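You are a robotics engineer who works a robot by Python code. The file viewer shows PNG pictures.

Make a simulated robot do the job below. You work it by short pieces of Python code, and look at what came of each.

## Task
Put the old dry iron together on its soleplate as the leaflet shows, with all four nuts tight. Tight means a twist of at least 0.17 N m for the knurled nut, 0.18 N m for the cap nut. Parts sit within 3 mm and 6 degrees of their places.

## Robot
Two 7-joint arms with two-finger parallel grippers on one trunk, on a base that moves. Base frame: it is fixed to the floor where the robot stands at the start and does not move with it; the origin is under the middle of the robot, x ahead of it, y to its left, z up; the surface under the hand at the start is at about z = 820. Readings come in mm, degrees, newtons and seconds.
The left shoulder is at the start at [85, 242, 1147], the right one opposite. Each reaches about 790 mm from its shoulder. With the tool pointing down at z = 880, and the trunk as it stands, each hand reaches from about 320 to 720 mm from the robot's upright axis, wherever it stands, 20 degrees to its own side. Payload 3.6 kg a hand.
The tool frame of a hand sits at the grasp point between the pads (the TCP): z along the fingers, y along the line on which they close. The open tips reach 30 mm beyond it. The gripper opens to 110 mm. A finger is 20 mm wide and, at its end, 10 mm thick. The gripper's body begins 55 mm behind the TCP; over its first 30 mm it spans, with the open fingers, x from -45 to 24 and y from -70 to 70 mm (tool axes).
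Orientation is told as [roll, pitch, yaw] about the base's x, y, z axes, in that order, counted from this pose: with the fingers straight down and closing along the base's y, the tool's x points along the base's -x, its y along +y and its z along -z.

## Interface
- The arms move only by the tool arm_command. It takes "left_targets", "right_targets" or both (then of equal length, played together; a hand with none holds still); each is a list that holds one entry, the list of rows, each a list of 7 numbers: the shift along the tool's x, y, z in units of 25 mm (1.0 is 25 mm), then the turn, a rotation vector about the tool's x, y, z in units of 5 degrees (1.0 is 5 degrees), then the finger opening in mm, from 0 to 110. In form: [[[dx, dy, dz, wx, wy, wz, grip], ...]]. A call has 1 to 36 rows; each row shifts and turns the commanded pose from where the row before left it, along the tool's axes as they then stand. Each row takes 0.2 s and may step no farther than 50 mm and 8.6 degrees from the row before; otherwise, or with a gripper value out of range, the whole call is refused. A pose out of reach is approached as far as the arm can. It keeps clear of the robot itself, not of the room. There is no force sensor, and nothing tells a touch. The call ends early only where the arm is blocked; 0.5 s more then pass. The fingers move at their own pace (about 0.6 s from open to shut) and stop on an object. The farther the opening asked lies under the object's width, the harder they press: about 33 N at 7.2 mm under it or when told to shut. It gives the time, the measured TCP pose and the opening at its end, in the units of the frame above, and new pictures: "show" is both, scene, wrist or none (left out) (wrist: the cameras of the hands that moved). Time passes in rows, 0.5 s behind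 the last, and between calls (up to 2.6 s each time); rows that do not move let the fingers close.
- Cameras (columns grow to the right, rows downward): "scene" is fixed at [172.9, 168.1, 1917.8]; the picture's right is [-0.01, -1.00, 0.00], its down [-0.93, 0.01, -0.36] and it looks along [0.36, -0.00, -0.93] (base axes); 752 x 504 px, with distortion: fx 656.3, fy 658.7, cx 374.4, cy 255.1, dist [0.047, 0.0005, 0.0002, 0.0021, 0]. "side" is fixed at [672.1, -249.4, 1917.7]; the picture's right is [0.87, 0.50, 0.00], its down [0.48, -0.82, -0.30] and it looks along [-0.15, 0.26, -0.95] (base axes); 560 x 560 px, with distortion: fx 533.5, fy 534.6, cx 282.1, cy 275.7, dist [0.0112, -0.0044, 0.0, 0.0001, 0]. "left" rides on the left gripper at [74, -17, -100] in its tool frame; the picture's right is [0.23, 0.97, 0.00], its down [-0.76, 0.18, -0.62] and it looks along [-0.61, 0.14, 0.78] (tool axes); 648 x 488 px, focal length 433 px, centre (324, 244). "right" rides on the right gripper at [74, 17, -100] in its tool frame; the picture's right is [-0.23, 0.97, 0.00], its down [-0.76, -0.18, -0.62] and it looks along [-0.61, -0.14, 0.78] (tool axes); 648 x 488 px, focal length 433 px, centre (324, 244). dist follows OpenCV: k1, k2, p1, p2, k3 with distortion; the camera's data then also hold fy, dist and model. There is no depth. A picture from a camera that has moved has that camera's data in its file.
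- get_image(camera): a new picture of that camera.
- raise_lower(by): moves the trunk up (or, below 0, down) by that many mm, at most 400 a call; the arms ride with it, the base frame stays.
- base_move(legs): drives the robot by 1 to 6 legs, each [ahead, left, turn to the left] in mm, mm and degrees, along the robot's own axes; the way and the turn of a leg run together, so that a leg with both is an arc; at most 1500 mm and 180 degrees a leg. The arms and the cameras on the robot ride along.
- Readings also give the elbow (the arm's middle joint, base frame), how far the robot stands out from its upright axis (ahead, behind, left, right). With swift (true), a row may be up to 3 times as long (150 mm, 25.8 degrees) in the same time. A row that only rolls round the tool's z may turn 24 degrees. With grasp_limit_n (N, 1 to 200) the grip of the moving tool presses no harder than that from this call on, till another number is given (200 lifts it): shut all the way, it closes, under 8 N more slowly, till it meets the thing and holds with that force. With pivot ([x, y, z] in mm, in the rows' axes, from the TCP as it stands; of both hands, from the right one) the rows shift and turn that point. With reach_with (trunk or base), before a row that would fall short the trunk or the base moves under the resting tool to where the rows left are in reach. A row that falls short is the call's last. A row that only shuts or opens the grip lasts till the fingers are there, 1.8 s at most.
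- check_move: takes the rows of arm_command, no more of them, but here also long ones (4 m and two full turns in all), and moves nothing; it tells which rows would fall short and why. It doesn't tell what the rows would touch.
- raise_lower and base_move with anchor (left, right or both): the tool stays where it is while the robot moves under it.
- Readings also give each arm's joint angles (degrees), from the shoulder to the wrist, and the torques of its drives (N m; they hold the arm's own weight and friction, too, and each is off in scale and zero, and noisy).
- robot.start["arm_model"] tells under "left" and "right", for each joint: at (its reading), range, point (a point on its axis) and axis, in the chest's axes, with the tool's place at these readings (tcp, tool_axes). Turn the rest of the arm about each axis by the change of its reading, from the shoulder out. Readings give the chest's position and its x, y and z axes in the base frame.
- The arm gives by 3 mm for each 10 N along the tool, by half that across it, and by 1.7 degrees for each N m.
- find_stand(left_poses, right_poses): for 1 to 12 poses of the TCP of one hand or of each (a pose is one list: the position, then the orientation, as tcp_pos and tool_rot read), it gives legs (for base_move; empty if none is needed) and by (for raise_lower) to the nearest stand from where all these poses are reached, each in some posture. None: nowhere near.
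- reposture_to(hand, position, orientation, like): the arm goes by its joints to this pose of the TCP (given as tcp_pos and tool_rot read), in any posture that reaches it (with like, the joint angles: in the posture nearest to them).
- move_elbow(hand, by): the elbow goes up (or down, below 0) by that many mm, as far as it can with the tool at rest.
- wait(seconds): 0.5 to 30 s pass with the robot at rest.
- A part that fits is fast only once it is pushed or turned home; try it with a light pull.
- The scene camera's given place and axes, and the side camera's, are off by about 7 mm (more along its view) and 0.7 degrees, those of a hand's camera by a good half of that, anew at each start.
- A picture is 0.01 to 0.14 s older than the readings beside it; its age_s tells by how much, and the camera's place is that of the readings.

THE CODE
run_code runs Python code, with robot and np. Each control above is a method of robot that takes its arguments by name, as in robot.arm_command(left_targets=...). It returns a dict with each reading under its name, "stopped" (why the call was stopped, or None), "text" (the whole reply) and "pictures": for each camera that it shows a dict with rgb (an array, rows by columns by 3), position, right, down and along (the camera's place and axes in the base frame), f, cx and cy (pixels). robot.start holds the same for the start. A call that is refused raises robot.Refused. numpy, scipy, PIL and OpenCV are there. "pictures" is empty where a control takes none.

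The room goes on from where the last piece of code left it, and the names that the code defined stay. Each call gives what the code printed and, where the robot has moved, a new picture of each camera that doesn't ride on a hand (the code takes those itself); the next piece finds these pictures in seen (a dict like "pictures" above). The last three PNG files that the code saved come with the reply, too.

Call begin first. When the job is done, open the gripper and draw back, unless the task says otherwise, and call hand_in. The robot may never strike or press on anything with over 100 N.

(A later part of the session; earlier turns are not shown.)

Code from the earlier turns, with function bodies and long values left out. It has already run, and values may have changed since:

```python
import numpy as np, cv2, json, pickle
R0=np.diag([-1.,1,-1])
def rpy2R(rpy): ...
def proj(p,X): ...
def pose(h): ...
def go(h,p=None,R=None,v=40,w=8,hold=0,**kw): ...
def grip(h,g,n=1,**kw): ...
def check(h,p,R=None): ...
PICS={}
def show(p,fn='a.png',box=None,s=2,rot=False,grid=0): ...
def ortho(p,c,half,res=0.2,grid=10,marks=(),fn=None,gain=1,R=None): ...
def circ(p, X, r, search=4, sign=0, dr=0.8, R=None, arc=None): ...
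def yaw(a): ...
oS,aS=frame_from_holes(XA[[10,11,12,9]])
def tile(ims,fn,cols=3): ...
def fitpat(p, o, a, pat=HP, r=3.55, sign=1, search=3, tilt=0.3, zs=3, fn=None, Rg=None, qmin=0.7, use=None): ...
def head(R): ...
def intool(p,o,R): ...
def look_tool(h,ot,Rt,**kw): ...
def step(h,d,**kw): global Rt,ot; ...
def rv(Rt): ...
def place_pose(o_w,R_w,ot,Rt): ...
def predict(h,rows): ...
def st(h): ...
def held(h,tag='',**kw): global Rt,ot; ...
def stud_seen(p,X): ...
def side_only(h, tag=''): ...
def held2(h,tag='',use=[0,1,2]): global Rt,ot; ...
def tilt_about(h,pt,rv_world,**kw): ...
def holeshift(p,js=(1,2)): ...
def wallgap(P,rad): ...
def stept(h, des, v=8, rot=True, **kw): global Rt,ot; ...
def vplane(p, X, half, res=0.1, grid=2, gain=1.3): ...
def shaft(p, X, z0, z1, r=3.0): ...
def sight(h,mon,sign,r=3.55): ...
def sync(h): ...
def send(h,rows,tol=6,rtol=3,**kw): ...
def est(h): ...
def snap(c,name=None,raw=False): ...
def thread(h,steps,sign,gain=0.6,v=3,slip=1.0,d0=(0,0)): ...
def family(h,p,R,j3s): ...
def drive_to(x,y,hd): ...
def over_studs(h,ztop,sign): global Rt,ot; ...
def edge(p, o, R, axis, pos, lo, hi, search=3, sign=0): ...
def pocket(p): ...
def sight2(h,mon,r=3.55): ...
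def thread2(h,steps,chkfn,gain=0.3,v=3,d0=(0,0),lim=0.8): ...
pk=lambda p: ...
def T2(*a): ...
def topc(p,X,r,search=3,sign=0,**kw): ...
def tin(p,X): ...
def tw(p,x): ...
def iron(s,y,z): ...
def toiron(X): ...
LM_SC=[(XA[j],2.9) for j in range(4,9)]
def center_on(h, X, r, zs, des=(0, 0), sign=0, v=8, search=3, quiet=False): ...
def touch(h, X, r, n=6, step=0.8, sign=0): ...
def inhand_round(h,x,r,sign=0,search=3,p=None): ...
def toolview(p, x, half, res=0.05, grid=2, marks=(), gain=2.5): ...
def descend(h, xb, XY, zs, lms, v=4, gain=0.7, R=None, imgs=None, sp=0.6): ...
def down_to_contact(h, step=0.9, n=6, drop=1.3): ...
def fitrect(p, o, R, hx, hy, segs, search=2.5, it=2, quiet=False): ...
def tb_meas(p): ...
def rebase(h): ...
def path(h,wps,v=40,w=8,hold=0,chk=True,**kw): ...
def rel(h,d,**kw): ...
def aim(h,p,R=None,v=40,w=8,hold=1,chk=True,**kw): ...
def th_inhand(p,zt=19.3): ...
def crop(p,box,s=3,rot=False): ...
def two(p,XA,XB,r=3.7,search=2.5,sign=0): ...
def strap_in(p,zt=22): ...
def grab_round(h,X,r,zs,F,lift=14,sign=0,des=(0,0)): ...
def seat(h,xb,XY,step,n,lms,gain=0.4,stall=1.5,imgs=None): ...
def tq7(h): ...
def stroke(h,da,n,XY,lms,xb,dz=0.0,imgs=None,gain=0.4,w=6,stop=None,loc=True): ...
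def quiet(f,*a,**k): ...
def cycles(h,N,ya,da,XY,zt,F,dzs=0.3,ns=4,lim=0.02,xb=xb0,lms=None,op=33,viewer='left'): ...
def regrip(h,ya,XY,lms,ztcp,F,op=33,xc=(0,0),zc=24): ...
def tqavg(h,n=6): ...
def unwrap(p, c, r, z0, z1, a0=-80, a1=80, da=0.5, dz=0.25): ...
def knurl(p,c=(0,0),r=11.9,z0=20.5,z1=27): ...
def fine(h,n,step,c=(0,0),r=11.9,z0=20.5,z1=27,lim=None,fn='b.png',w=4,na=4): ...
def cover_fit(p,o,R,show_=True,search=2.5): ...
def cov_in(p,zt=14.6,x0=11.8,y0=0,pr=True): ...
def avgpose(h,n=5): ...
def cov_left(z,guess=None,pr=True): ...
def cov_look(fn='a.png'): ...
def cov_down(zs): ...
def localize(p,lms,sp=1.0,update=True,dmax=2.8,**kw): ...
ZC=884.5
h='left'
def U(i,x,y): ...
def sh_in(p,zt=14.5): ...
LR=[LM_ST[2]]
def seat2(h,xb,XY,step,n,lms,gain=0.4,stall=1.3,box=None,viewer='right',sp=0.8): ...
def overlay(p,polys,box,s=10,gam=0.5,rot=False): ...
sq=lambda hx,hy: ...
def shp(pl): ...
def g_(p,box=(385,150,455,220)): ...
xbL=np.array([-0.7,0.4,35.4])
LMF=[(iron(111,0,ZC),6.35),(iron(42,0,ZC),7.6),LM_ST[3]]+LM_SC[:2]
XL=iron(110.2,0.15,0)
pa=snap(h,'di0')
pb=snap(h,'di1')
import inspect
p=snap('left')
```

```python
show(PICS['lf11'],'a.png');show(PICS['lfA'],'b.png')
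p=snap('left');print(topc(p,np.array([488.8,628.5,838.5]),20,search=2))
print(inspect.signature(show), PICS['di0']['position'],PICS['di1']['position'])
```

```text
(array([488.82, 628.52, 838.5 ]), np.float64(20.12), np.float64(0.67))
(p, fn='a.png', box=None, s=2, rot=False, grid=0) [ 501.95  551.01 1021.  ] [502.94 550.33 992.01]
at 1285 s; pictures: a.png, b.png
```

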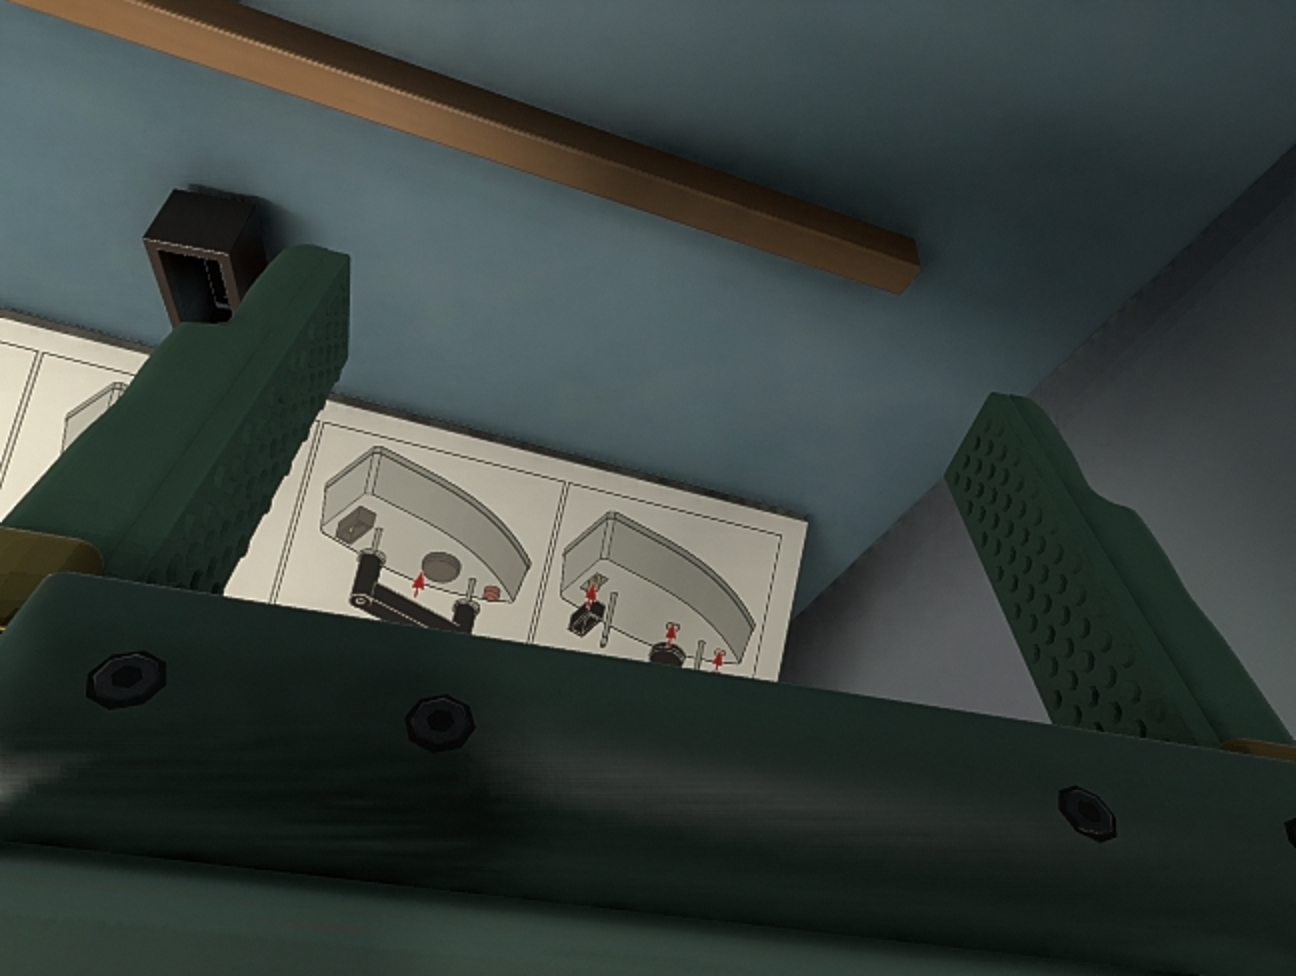

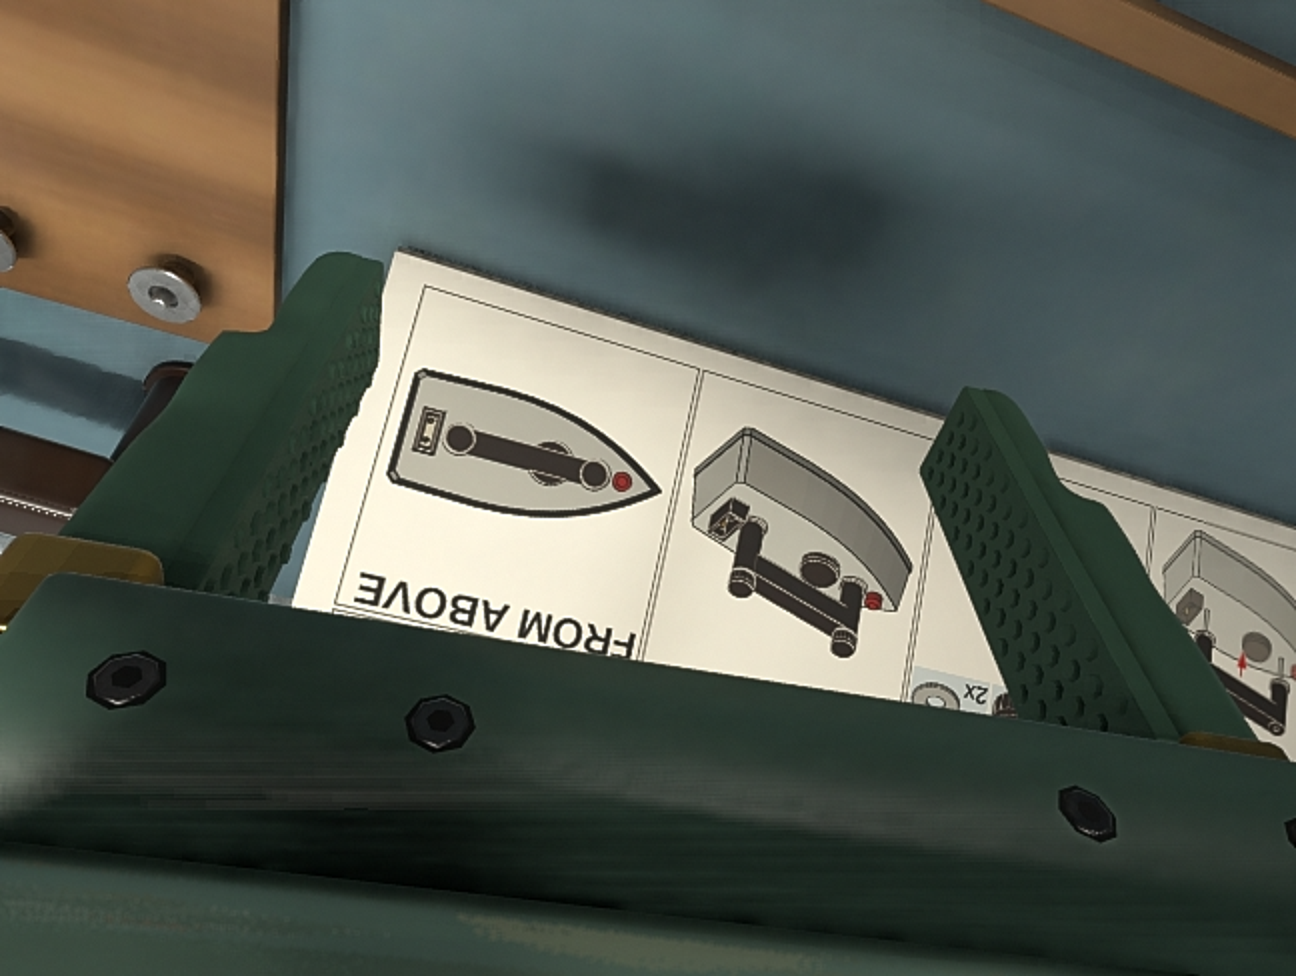

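```python
h='left'
Xd,p0,p1=grab_round(h,np.array([488.8,628.5,838.5]),20,[40,30,21],20,lift=16)
PICS['di2']=p0;PICS['di3']=p1
tile([crop(p0,(200,60,480,300),3),crop(p1,(200,60,480,300),3)],'a.png',2)
x0=tin(p0,Xd);print(x0,inhand_round(h,x0,20,p=p0),inhand_round(h,x0,20,p=p1))
```

```text
top [488.52 628.11 838.5 ] 20.11 0.79 in tool [ 0.65  0.18 39.87]
 top [488.49 628.46 838.5 ] 20.13 0.73 in tool [-0.52 -0.08 30.03]
 top [489.05 628.17 838.5 ] 20.09 0.69 in tool [ 0.04 -0.61 21.47]
[-0.09 -0.01 21.62]
left t 1289.3 pos [489.1, 628.3, 859.6] rot [0.1, 0.1, 83.9] open 40.8 cmd [488.81 628.05 859.76] J [116, 84, -125, 89, 116, -83, 115] elbowgap 116
left t 1290.4 pos [488.5, 628.7, 875.7] rot [0.1, 0.1, 83.9] open 40.8 cmd [488.81 628.05 875.76] J [118, 86, -124, 90, 117, -87, 117] elbowgap 117
[-0.09 -0.01 21.62] (array([-0.14,  0.38, 21.62]), np.float64(20.28), np.float64(0.67)) (array([-0.12,  0.41, 21.62]), np.float64(20.31), np.float64(0.65))
at 1290 s; pictures: scene, side, a.png
```

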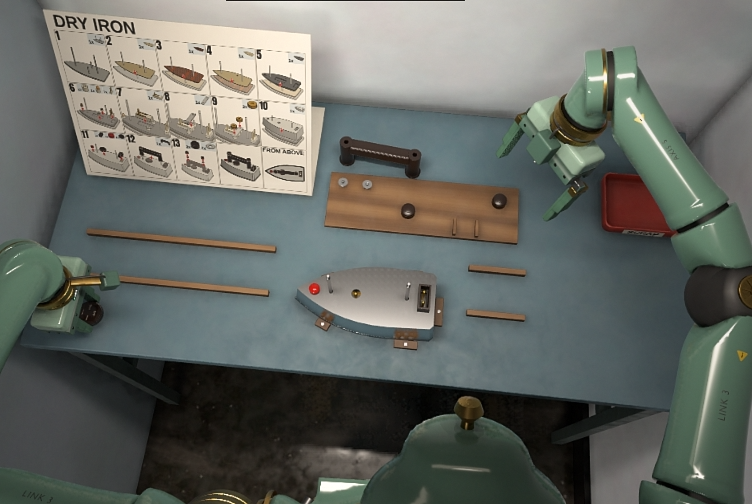

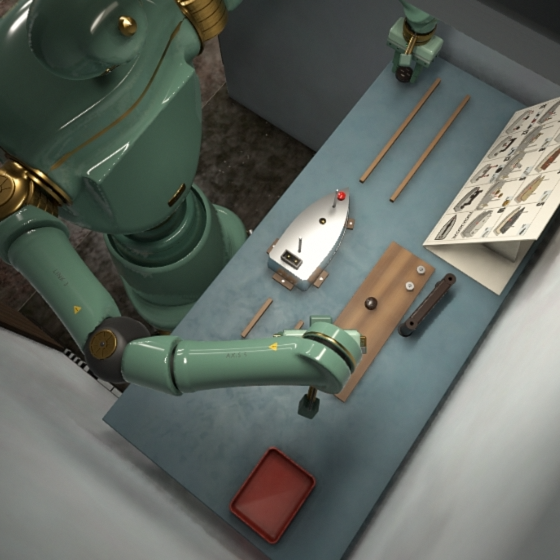

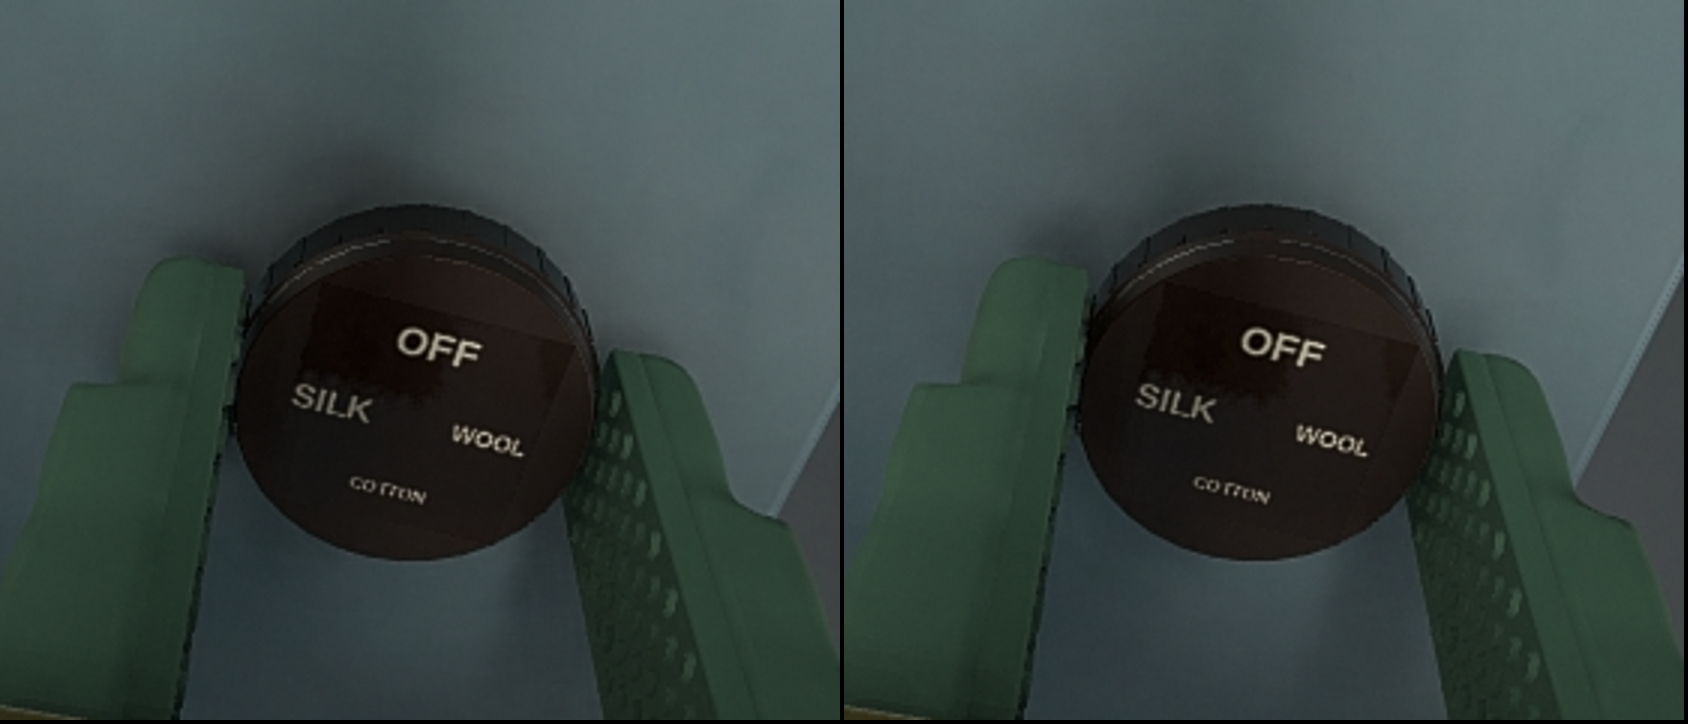

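```python
go(h,[488.8,628,1000],v=30,hold=0)
aim(h,[500,480,1050],yaw(0),v=30,w=8);st(h)
pr=snap('right');print(pr['position'],pr['along'])
for R_ in ([-60,0,0],[-75,0,0],[60,0,0]):
    R=rpy2R(R_);print(R_,R[:,2]);print(check(h,[545,190,1060],R))
```

```text
left t 1294.6 pos [498.7, 479.2, 1050.8] rot [-0.2, -0.3, 0.3] open 40.8 cmd [ 500.48  479.08 1050.73] J [124, 77, -100, 108, 142, -124, 79] elbowgap 124
[ 672.76 -182.94 1141.75] [-0.28  0.78 -0.56]
[-60, 0, 0] [ 0.   -0.87 -0.5 ]
every row is in reach
[-75, 0, 0] [ 0.   -0.97 -0.26]
every row is in reach
[60, 0, 0] [ 0.    0.87 -0.5 ]
left hand would fall short: row 8 (row 8: joint 5 at its end (1 is at the shoulder); short by 25.0 mm and 5.0 degrees; another posture of the arm reaches the last pose; with reach_with the robot looks for a place from which the rows are in reach)
at 1295 s; pictures: scene, side
```

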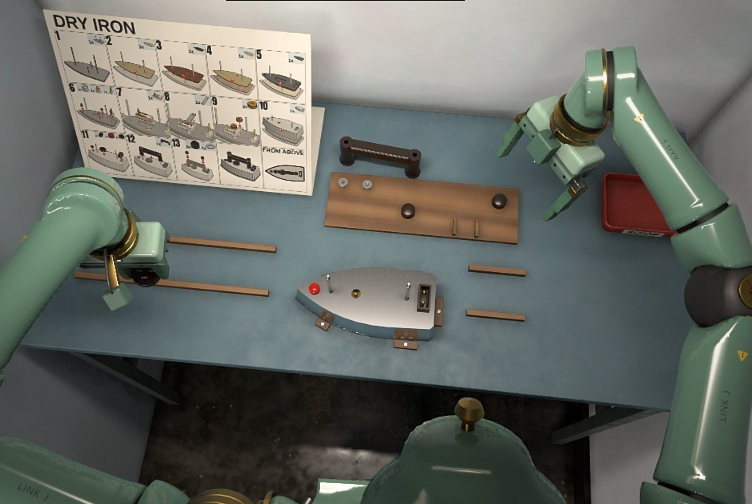

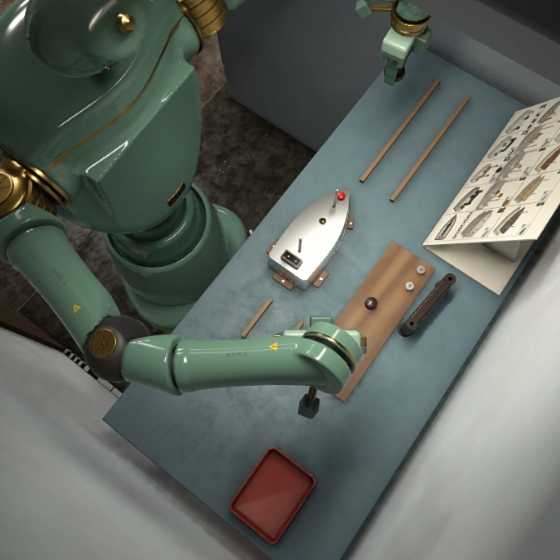

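```python
print(check('right',[632,-83,1080],rpy2R([0,-35,115])))
aim('right',[632,-83,1080],rpy2R([0,-35,115]),v=30,w=6);st('right')
aim(h,[560,250,1080],rpy2R([-40,0,0]),v=30,w=6);st(h)
aim(h,[595,50,1075],rpy2R([-75,0,0]),v=30,w=6);st(h)
p=snap('right','di4');show(p,'a.png',rot=True)
t,M=pose(h);print(proj(p,t+M@np.array([0,0,30])))
```

```text
every row is in reach
right t 1296.3 pos [631.4, -83.0, 1079.3] rot [0.3, -34.8, 114.8] open 109.9 cmd [ 632.83  -83.23 1079.39] J [104, 21, -77, 46, -108, 128, 48] elbowgap 118
left t 1298.5 pos [560.1, 250.7, 1080.8] rot [-39.9, 0.3, -0.2] open 40.8 cmd [ 561.65  249.8  1080.01] J [112, 57, -91, 100, 149, -81, 67] elbowgap 176
left t 1300.4 pos [595.3, 48.7, 1076.5] rot [-74.8, -0.5, 0.0] open 40.8 cmd [ 596.56   49.17 1074.29] J [87, 33, -74, 90, 144, -46, 47] elbowgap 268
[348.31 273.97]
at 1300 s; pictures: scene, side, a.png
```

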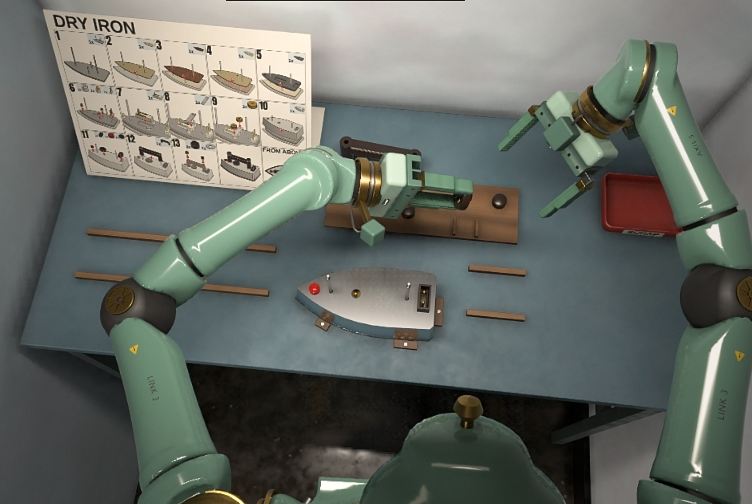

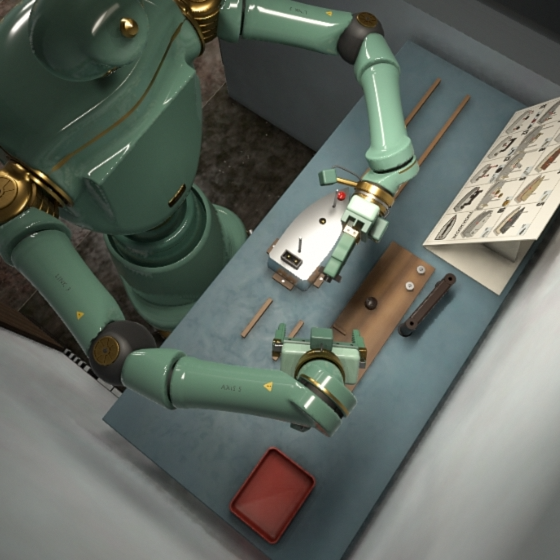

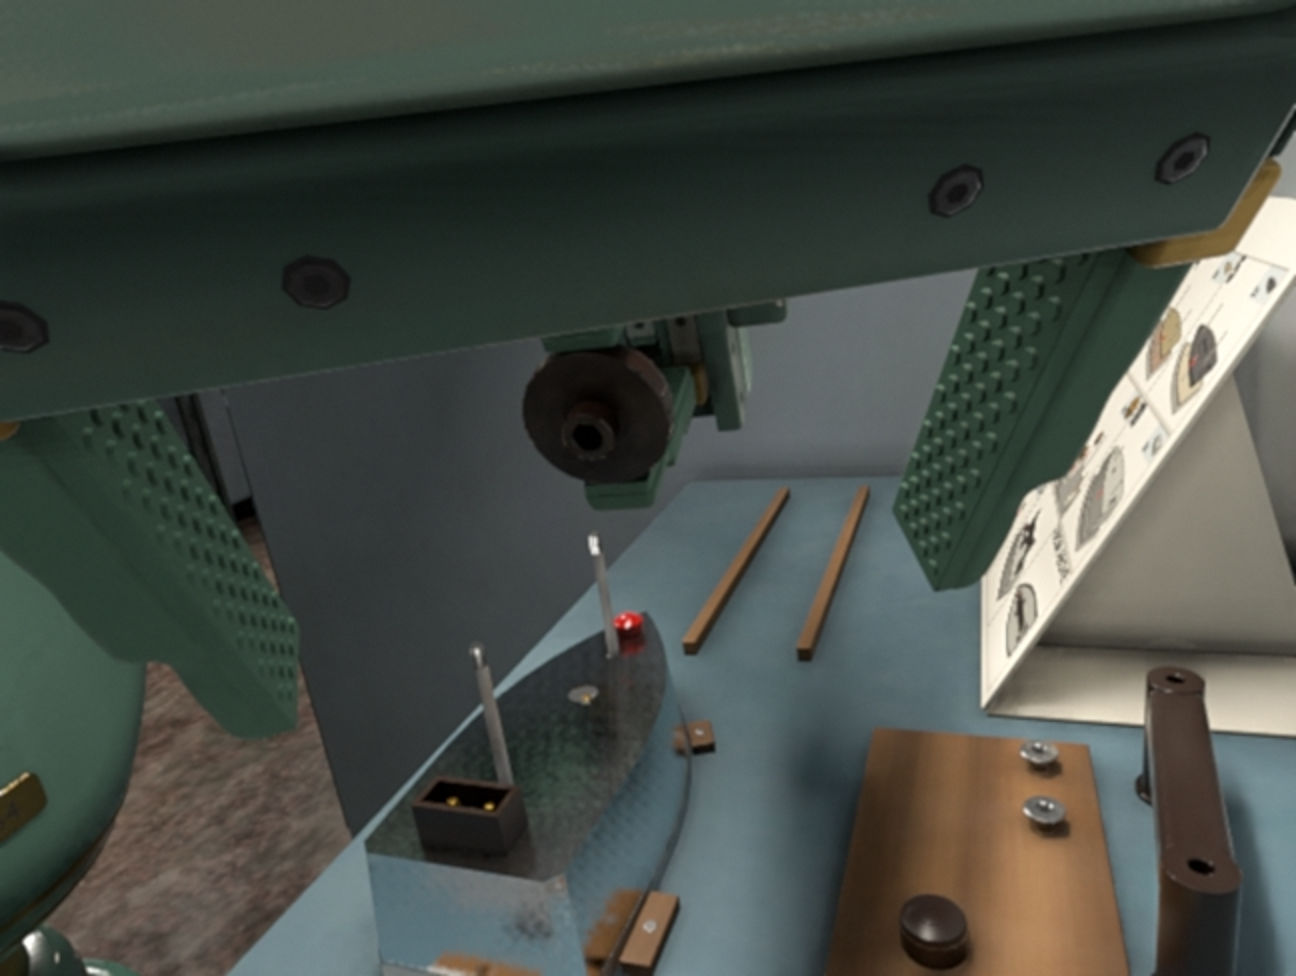

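```python
p=PICS['di4']
t,M=pose(h)
ims=[]
for z,r in ((31.5,21),(40,6.5)):
    X=t+M@np.array([-0.1,0.4,z])
    Y,rr,q=circ(p,X,r,search=4,R=M@R0);print(M.T@(Y-t),rr,q)
    ims.append(ortho(p,X,26,0.07,0 or 100,R=M@R0,gain=3))
tile(ims,'a.png',2)
```

```text
[-0.25 -2.79 31.5 ] 20.694210260303848 0.5208333333333334
[-0.22 -2.68 40.  ] 7.2115256378028905 0.5833333333333334
at 1300 s; pictures: a.png
```

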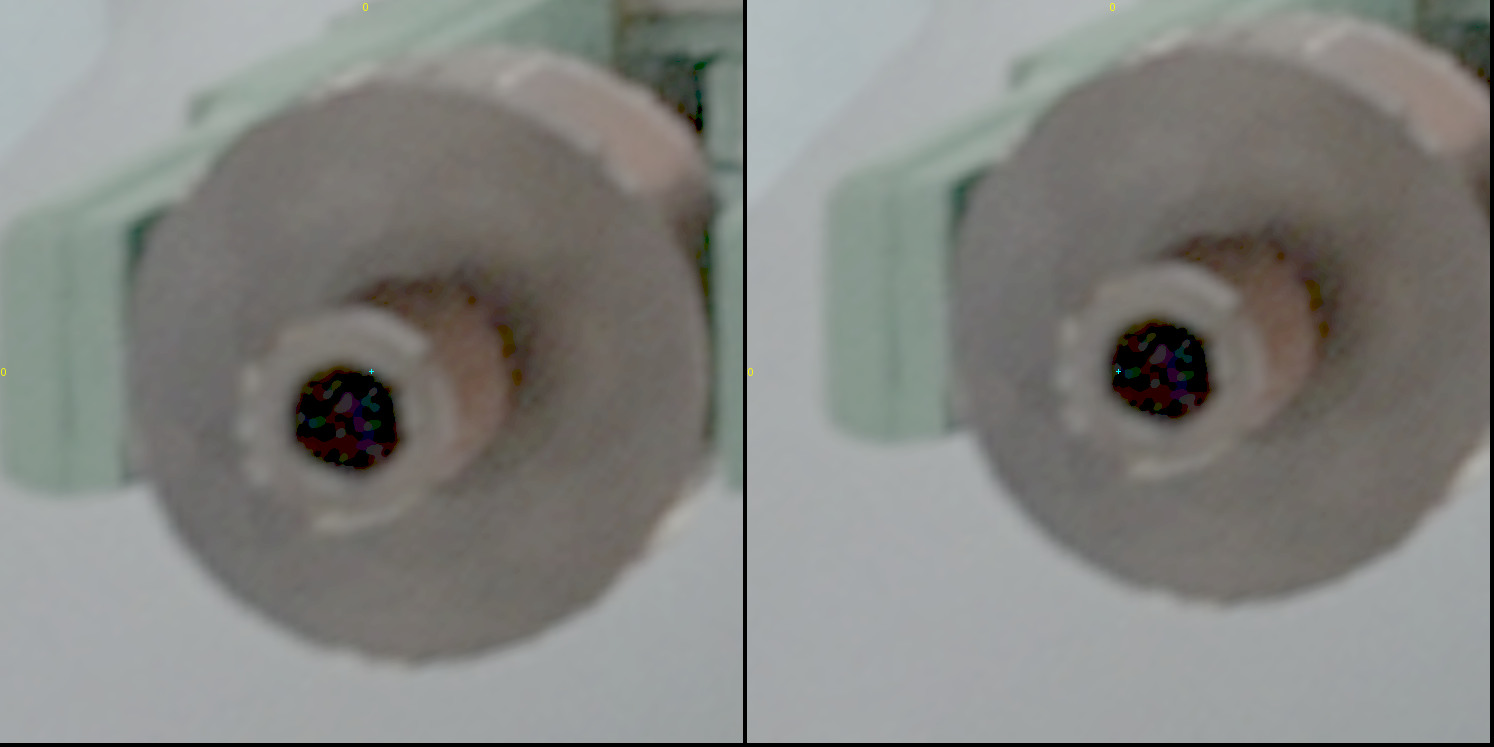

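```python
pr=PICS['di4'];t,M=pose(h);X=t+M@np.array([0,0,40]);d=pr['position']-X;print(np.linalg.norm(d),d/np.linalg.norm(d))
Xn=pr['position']+185*pr['along']
Rn=rpy2R([-95,0,15]);print(Rn[:,2],Xn,pose('right')[0])
tn=Xn-Rn@np.array([0,0,40]);print(tn,check(h,tn,Rn))
print(pose('right')[1].T@(Xn-pose('right')[0]))
ims=[]
for k in ('th0','th1','th2','th5'):
    q=PICS[k];print(k,q['position'])
for k in ('inside','cvL1','ld0','le5'):
    q=PICS[k];ims.append(vplane(q,iron(42,0,876),14,0.05,100)[0])
tile(ims,'a.png',2)
```

```text
231.54132032502292 [ 0.33 -0.91  0.24]
[ 0.26 -0.96  0.09] [ 622.18  -31.68 1066.6 ] [ 632.1  -83.9 1078.9]
[ 611.86    6.81 1063.11] every row is in reach
[-35.32 -13.1   39.46]
th0 [ 689.89  -80.51 1031.1 ]
th1 [691.08 -78.58 999.25]
th2 [691.59 -77.54 969.3 ]
th5 [ 484.95   88.21 1026.6 ]
at 1300 s; pictures: scene, side, a.png
```

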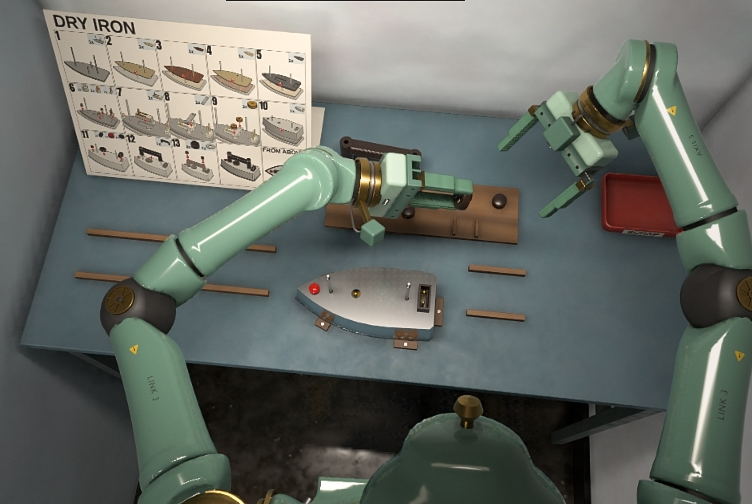

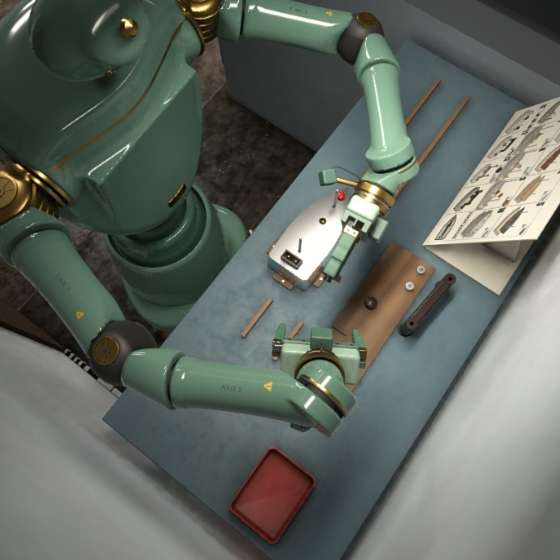

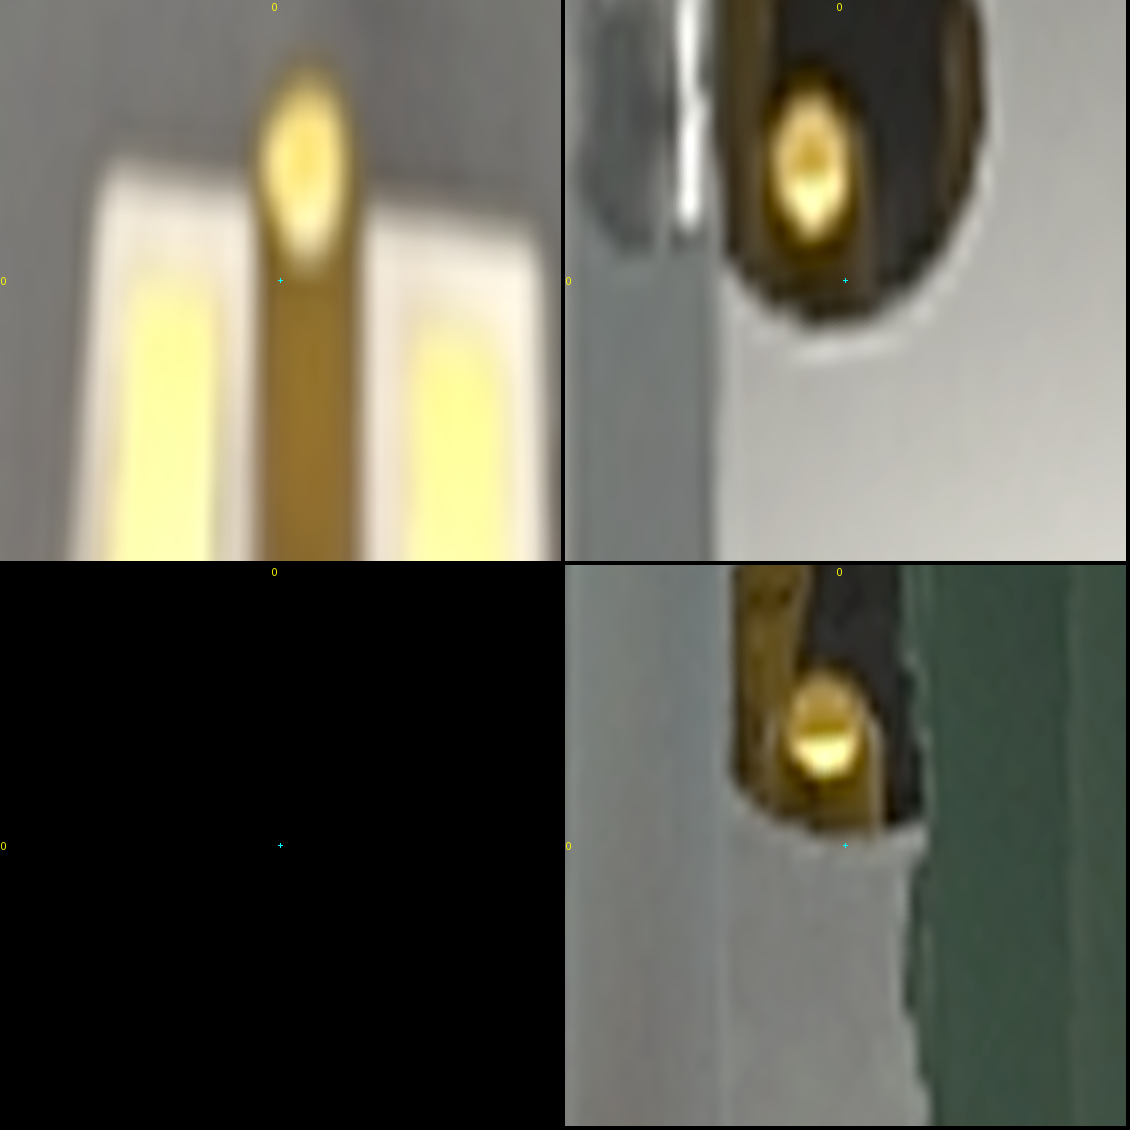

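```python
aim(h,tn+[0,6,0],Rn,v=20,w=5);st(h)
p=snap('right','di5');t,M=pose(h);ims=[]
for z,r in ((31.5,21),(40,7)):
    X=t+M@np.array([-0.1,-1,z])
    Y,rr,q=circ(p,X,r,search=4,R=M@R0);print(M.T@(Y-t),rr,q)
print(circ(p,Y,3.6,search=1.5,R=M@R0))
ortho(p,Y,24,0.05,100,R=M@R0,gain=2.5).save('a.png')
aim(h,[575,130,1075],rpy2R([-60,0,0]),v=30,w=6)
aim(h,[530,230,1070],rpy2R([0,0,-20]),v=30,w=6);st(h)
aim('right',[632,-83,1066],rpy2R([0,-18,120]),v=30,w=6);st('right')
```

```text
left t 1302.8 pos [610.9, 12.7, 1062.9] rot [-95.0, 0.2, 15.0] open 40.8 cmd [ 611.86   12.81 1063.11] J [68, 27, -63, 94, 132, -18, 31] elbowgap 300
[ 0.53 -1.25 31.5 ] 20.826956713418237 0.5416666666666666
[ 0.42 -1.09 40.  ] 7.210262652626758 0.75
(array([ 620.73,  -25.81, 1067.55]), np.float64(4.185912241998706), np.float64(0.9583333333333334))
left t 1307.4 pos [530.8, 229.7, 1068.9] rot [0.2, 0.1, -20.1] open 40.8 cmd [ 531.34  229.26 1070.05] J [128, 38, -105, 104, 145, -106, 80] elbowgap 253
right t 1308.4 pos [632.7, -82.8, 1065.3] rot [-0.1, -17.8, 119.7] open 109.9 cmd [ 633.12  -83.23 1065.72] J [108, 21, -83, 56, -116, 125, 51] elbowgap 116
at 1308 s; pictures: scene, side, a.png
```

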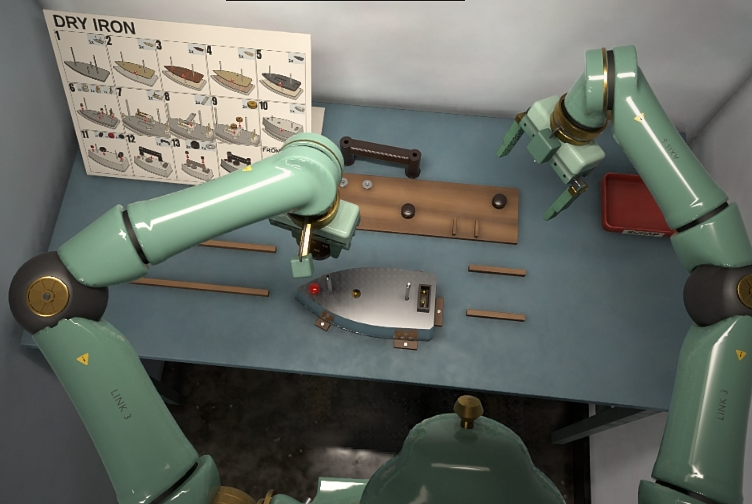

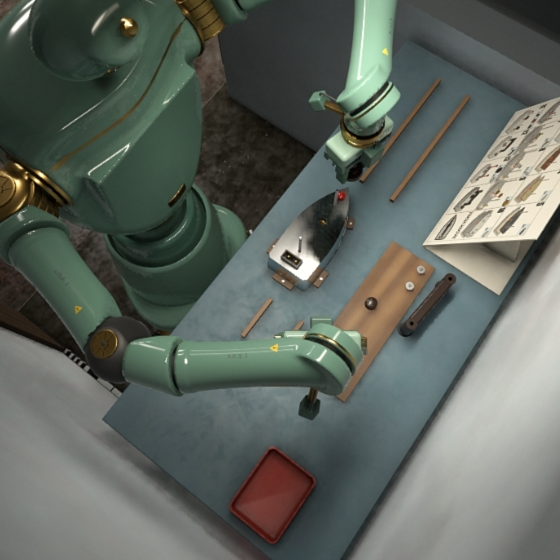

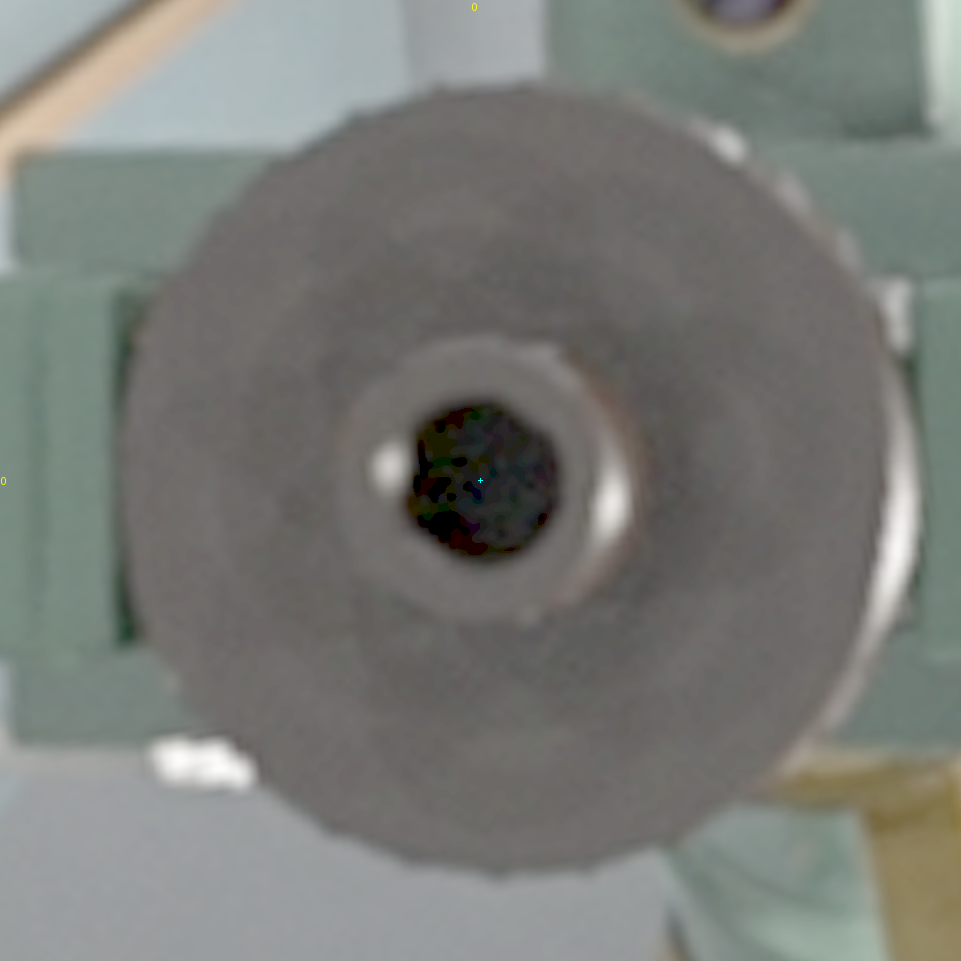

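```python
XD=iron(42,0,ZC);print(XD);print(LMF)
aim(h,[XD[0],XD[1],1030],yaw(aS-180),v=30,w=7);st(h)
p=snap(h);print(inhand_round(h,np.array([-0.12,0.41,21.62]),20,p=p))
q,n=localize(p,LMF[1:],sp=1.0,search=3,fn='b.png',update=False);print(n,q['tcp'][0]-p['tcp'][0])
show(p,'a.png')
```

```text
[508.04 181.32 884.5 ]
[(array([515.51, 249.91, 884.5 ]), 6.35), (array([508.04, 181.32, 884.5 ]), 7.6), (array([512.59, 223.07, 959.5 ]), 2.0), (array([556.02, 230.15, 828.64]), 2.9), (array([471.91, 239.35, 828.9 ]), 2.9)]
left t 1311.0 pos [508.7, 181.4, 1031.4] rot [0.1, 0.0, -96.1] open 40.8 cmd [ 508.67  180.85 1031.04] J [111, 33, -88, 108, 138, -115, 21] elbowgap 273
(array([-0.17,  0.45, 21.62]), np.float64(20.14), np.float64(0.71))
 localize n 2 d [-1.06 -0.83 -0.67] [ 0.03 -0.03  0.02] px 0.91
2 [-1.06 -0.83 -0.67]
at 1311 s; pictures: scene, side, b.png, a.png
```

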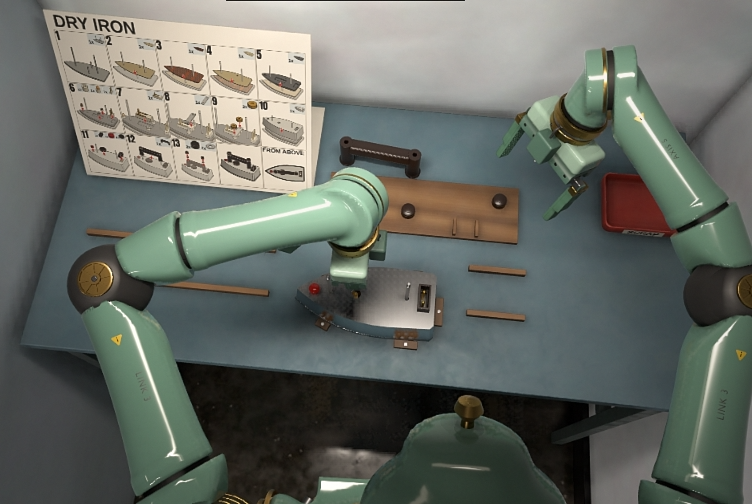

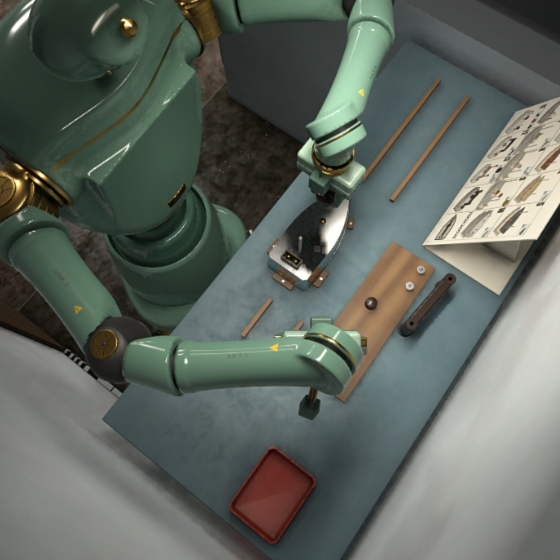

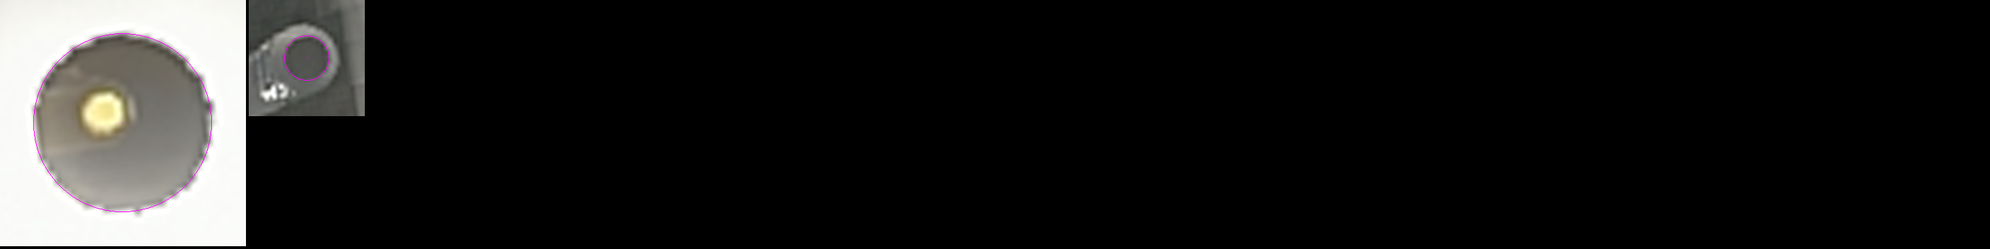

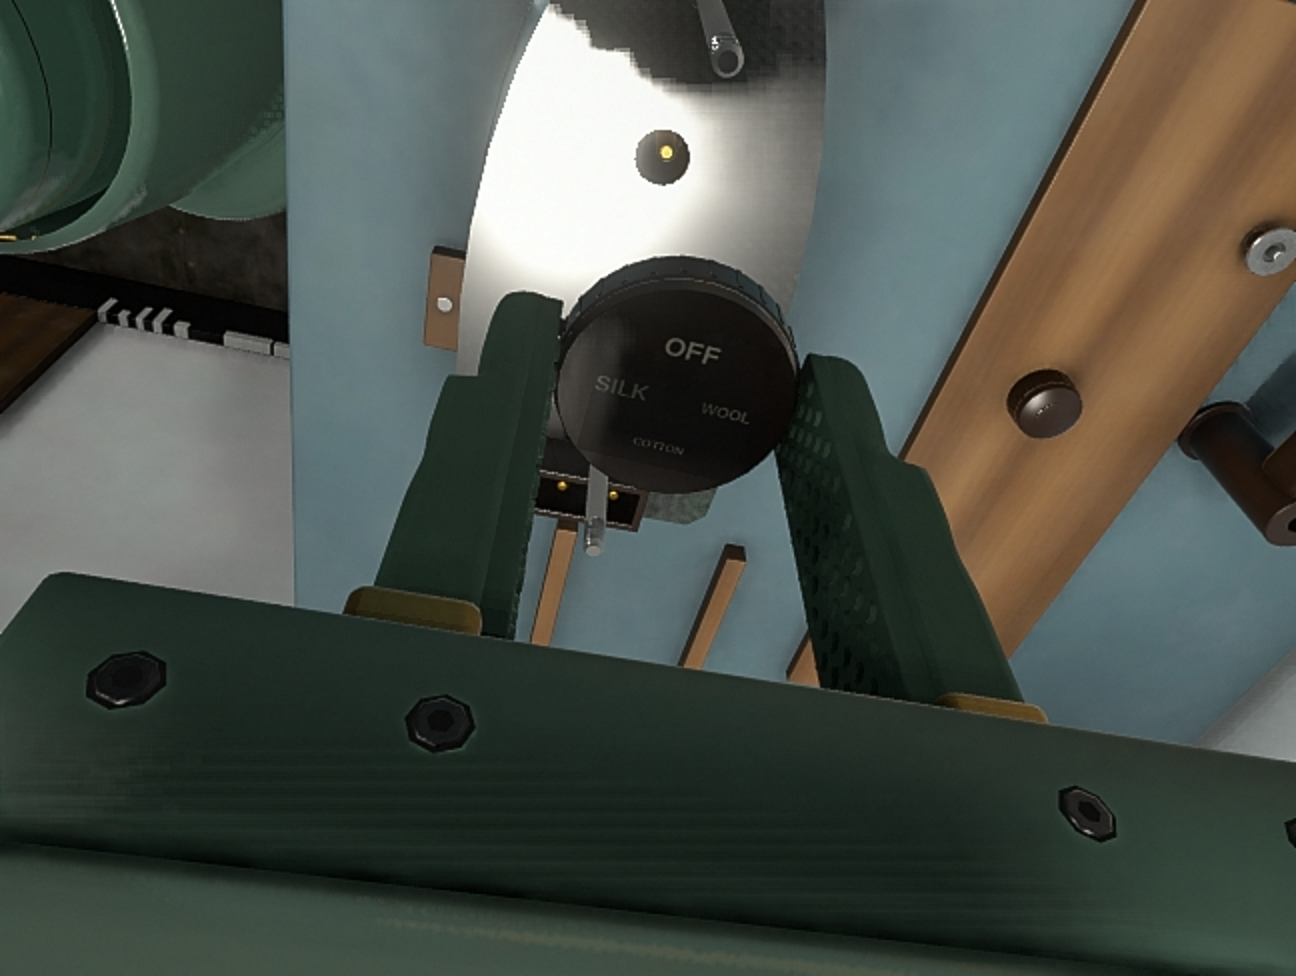

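```python
xb=np.array([-0.15,0.3,40.1])
LD=[LMF[1],LMF[2]]+list(LR)
print(LR)
localize(snap(h),LD,sp=1.0,search=3)
imgs=[]
descend(h,xb,XD,[965,945],LD,v=12,imgs=imgs)
for p in imgs:
    print(topc(p,XD,7.6,search=2), topc(p,LMF[2][0],2.0,search=1.5))
show(imgs[-1],'a.png')
```

```text
[(array([498.95,  97.81, 959.5 ]), 2.0)]
 localize n 3 d [-1.02 -0.65  0.14] [ 0.02 -0.03  0.05] px 0.81
 z 964.3 (asked 965.0) n2 xy off [-0.44 -0.13] tq [11.64, -0.02, 10.3, -0.75]
 z 944.5 (asked 945.0) n2 xy off [ 0.11 -0.23] tq [11.64, 0.05, 10.19, -0.4]
(array([507.47, 181.04, 884.5 ]), np.float64(7.75), np.float64(1.0)) (array([512.66, 223.11, 959.5 ]), np.float64(1.94), np.float64(0.73))
(array([507.53, 181.1 , 884.5 ]), np.float64(7.74), np.float64(0.92)) (array([512.58, 222.74, 959.5 ]), np.float64(2.26), np.float64(0.71))
at 1313 s; pictures: scene, side, a.png
```

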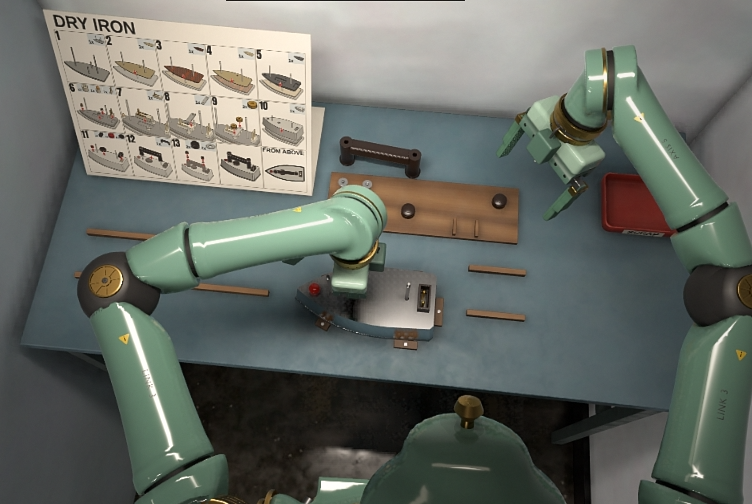

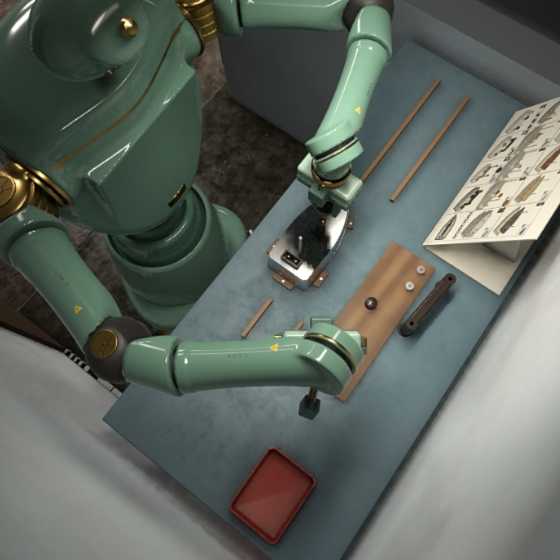

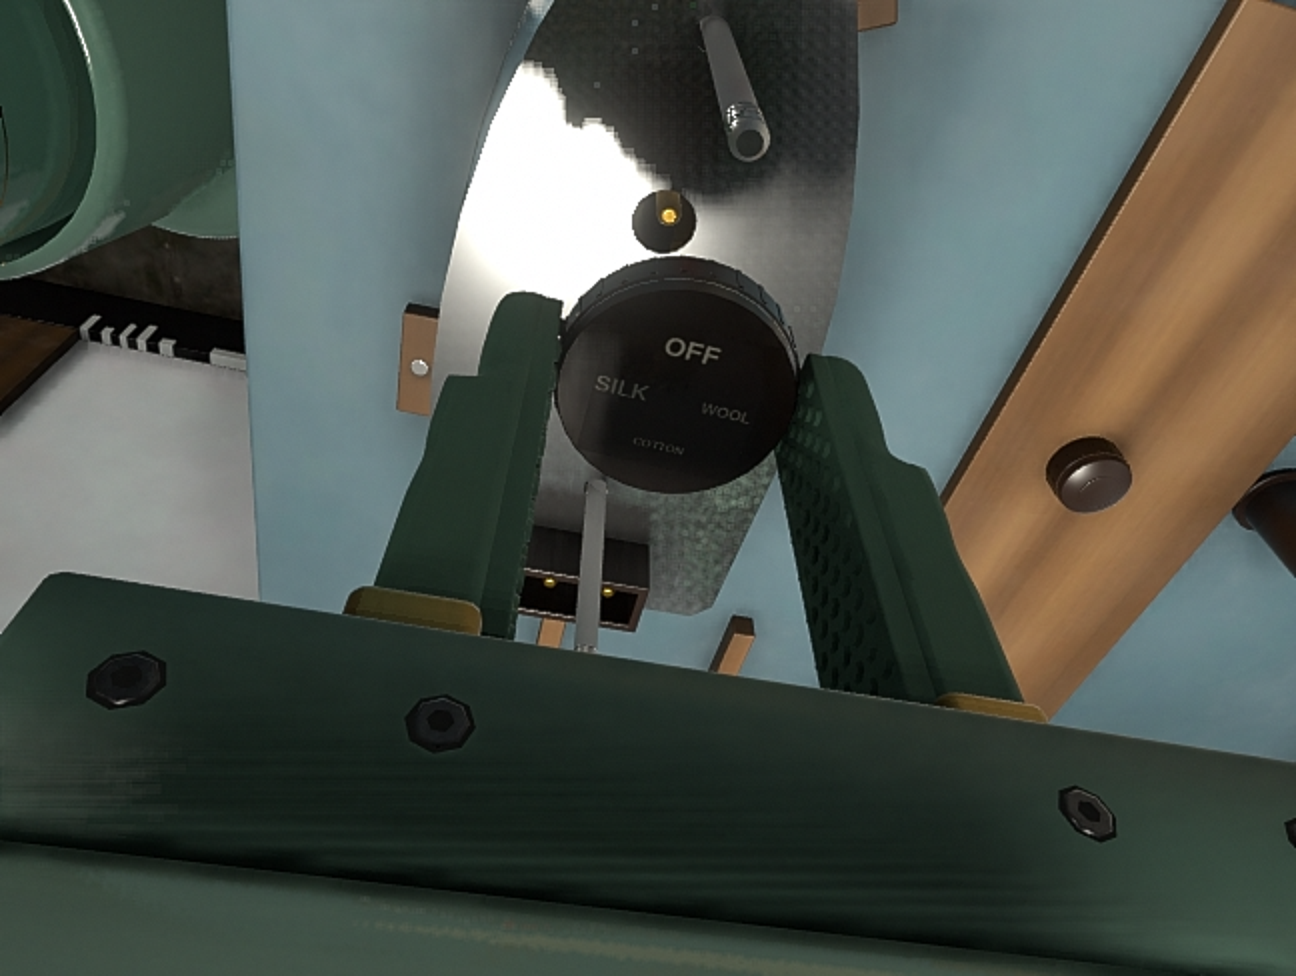

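```python
p=imgs[-1]
for X,r in LM_SC: print(X,proj(p,X)*2)
k=int(np.argmin([np.linalg.norm(proj(p,X)*2-[418,368]) for X,r in LM_SC]))
Ys=topc(p,LM_SC[k][0],2.9,search=2.5);print(k,Ys)
XD2=np.array([507.55,181.1,ZC])
LD2=[LMF[2],(Ys[0],2.9)]
imgs=[]
descend(h,xb,XD2,[920,900,892,888.5],LD2,v=8,imgs=imgs)
pr=snap('right')
tile([crop(imgs[-1],(180,0,480,300),3),crop(pr,(300,120,440,260),6,rot=True)],'a.png',2)
```

```text
[556.02 230.15 828.64] [870.04 -19.22]
[471.91 239.35 828.9 ] [ 548.55 -111.77]
[561.03  84.17 828.7 ] [768.58 438.09]
[435.39  98.04 828.78] [418.12 367.68]
[492.41  38.47 828.44] [571.41 514.51]
3 (array([435.51,  98.52, 828.78]), np.float64(2.89), np.float64(0.94))
 z 919.9 (asked 920.0) n1 xy off [1.01 0.06] tq [11.58, 0.08, 10.15, 0.11]
 z 900.5 (asked 900.0) n2 xy off [-0.17  0.2 ] tq [11.99, -0.15, 10.39, 0.55]
 z 892.6 (asked 892.0) n2 xy off [ 0.01 -0.02] tq [11.63, 0.15, 10.09, 0.55]
 z 888.5 (asked 888.5) n2 xy off [ 0.29 -0.1 ] tq [11.36, -0.04, 10.06, 0.85]
at 1316 s; pictures: scene, side, a.png
```

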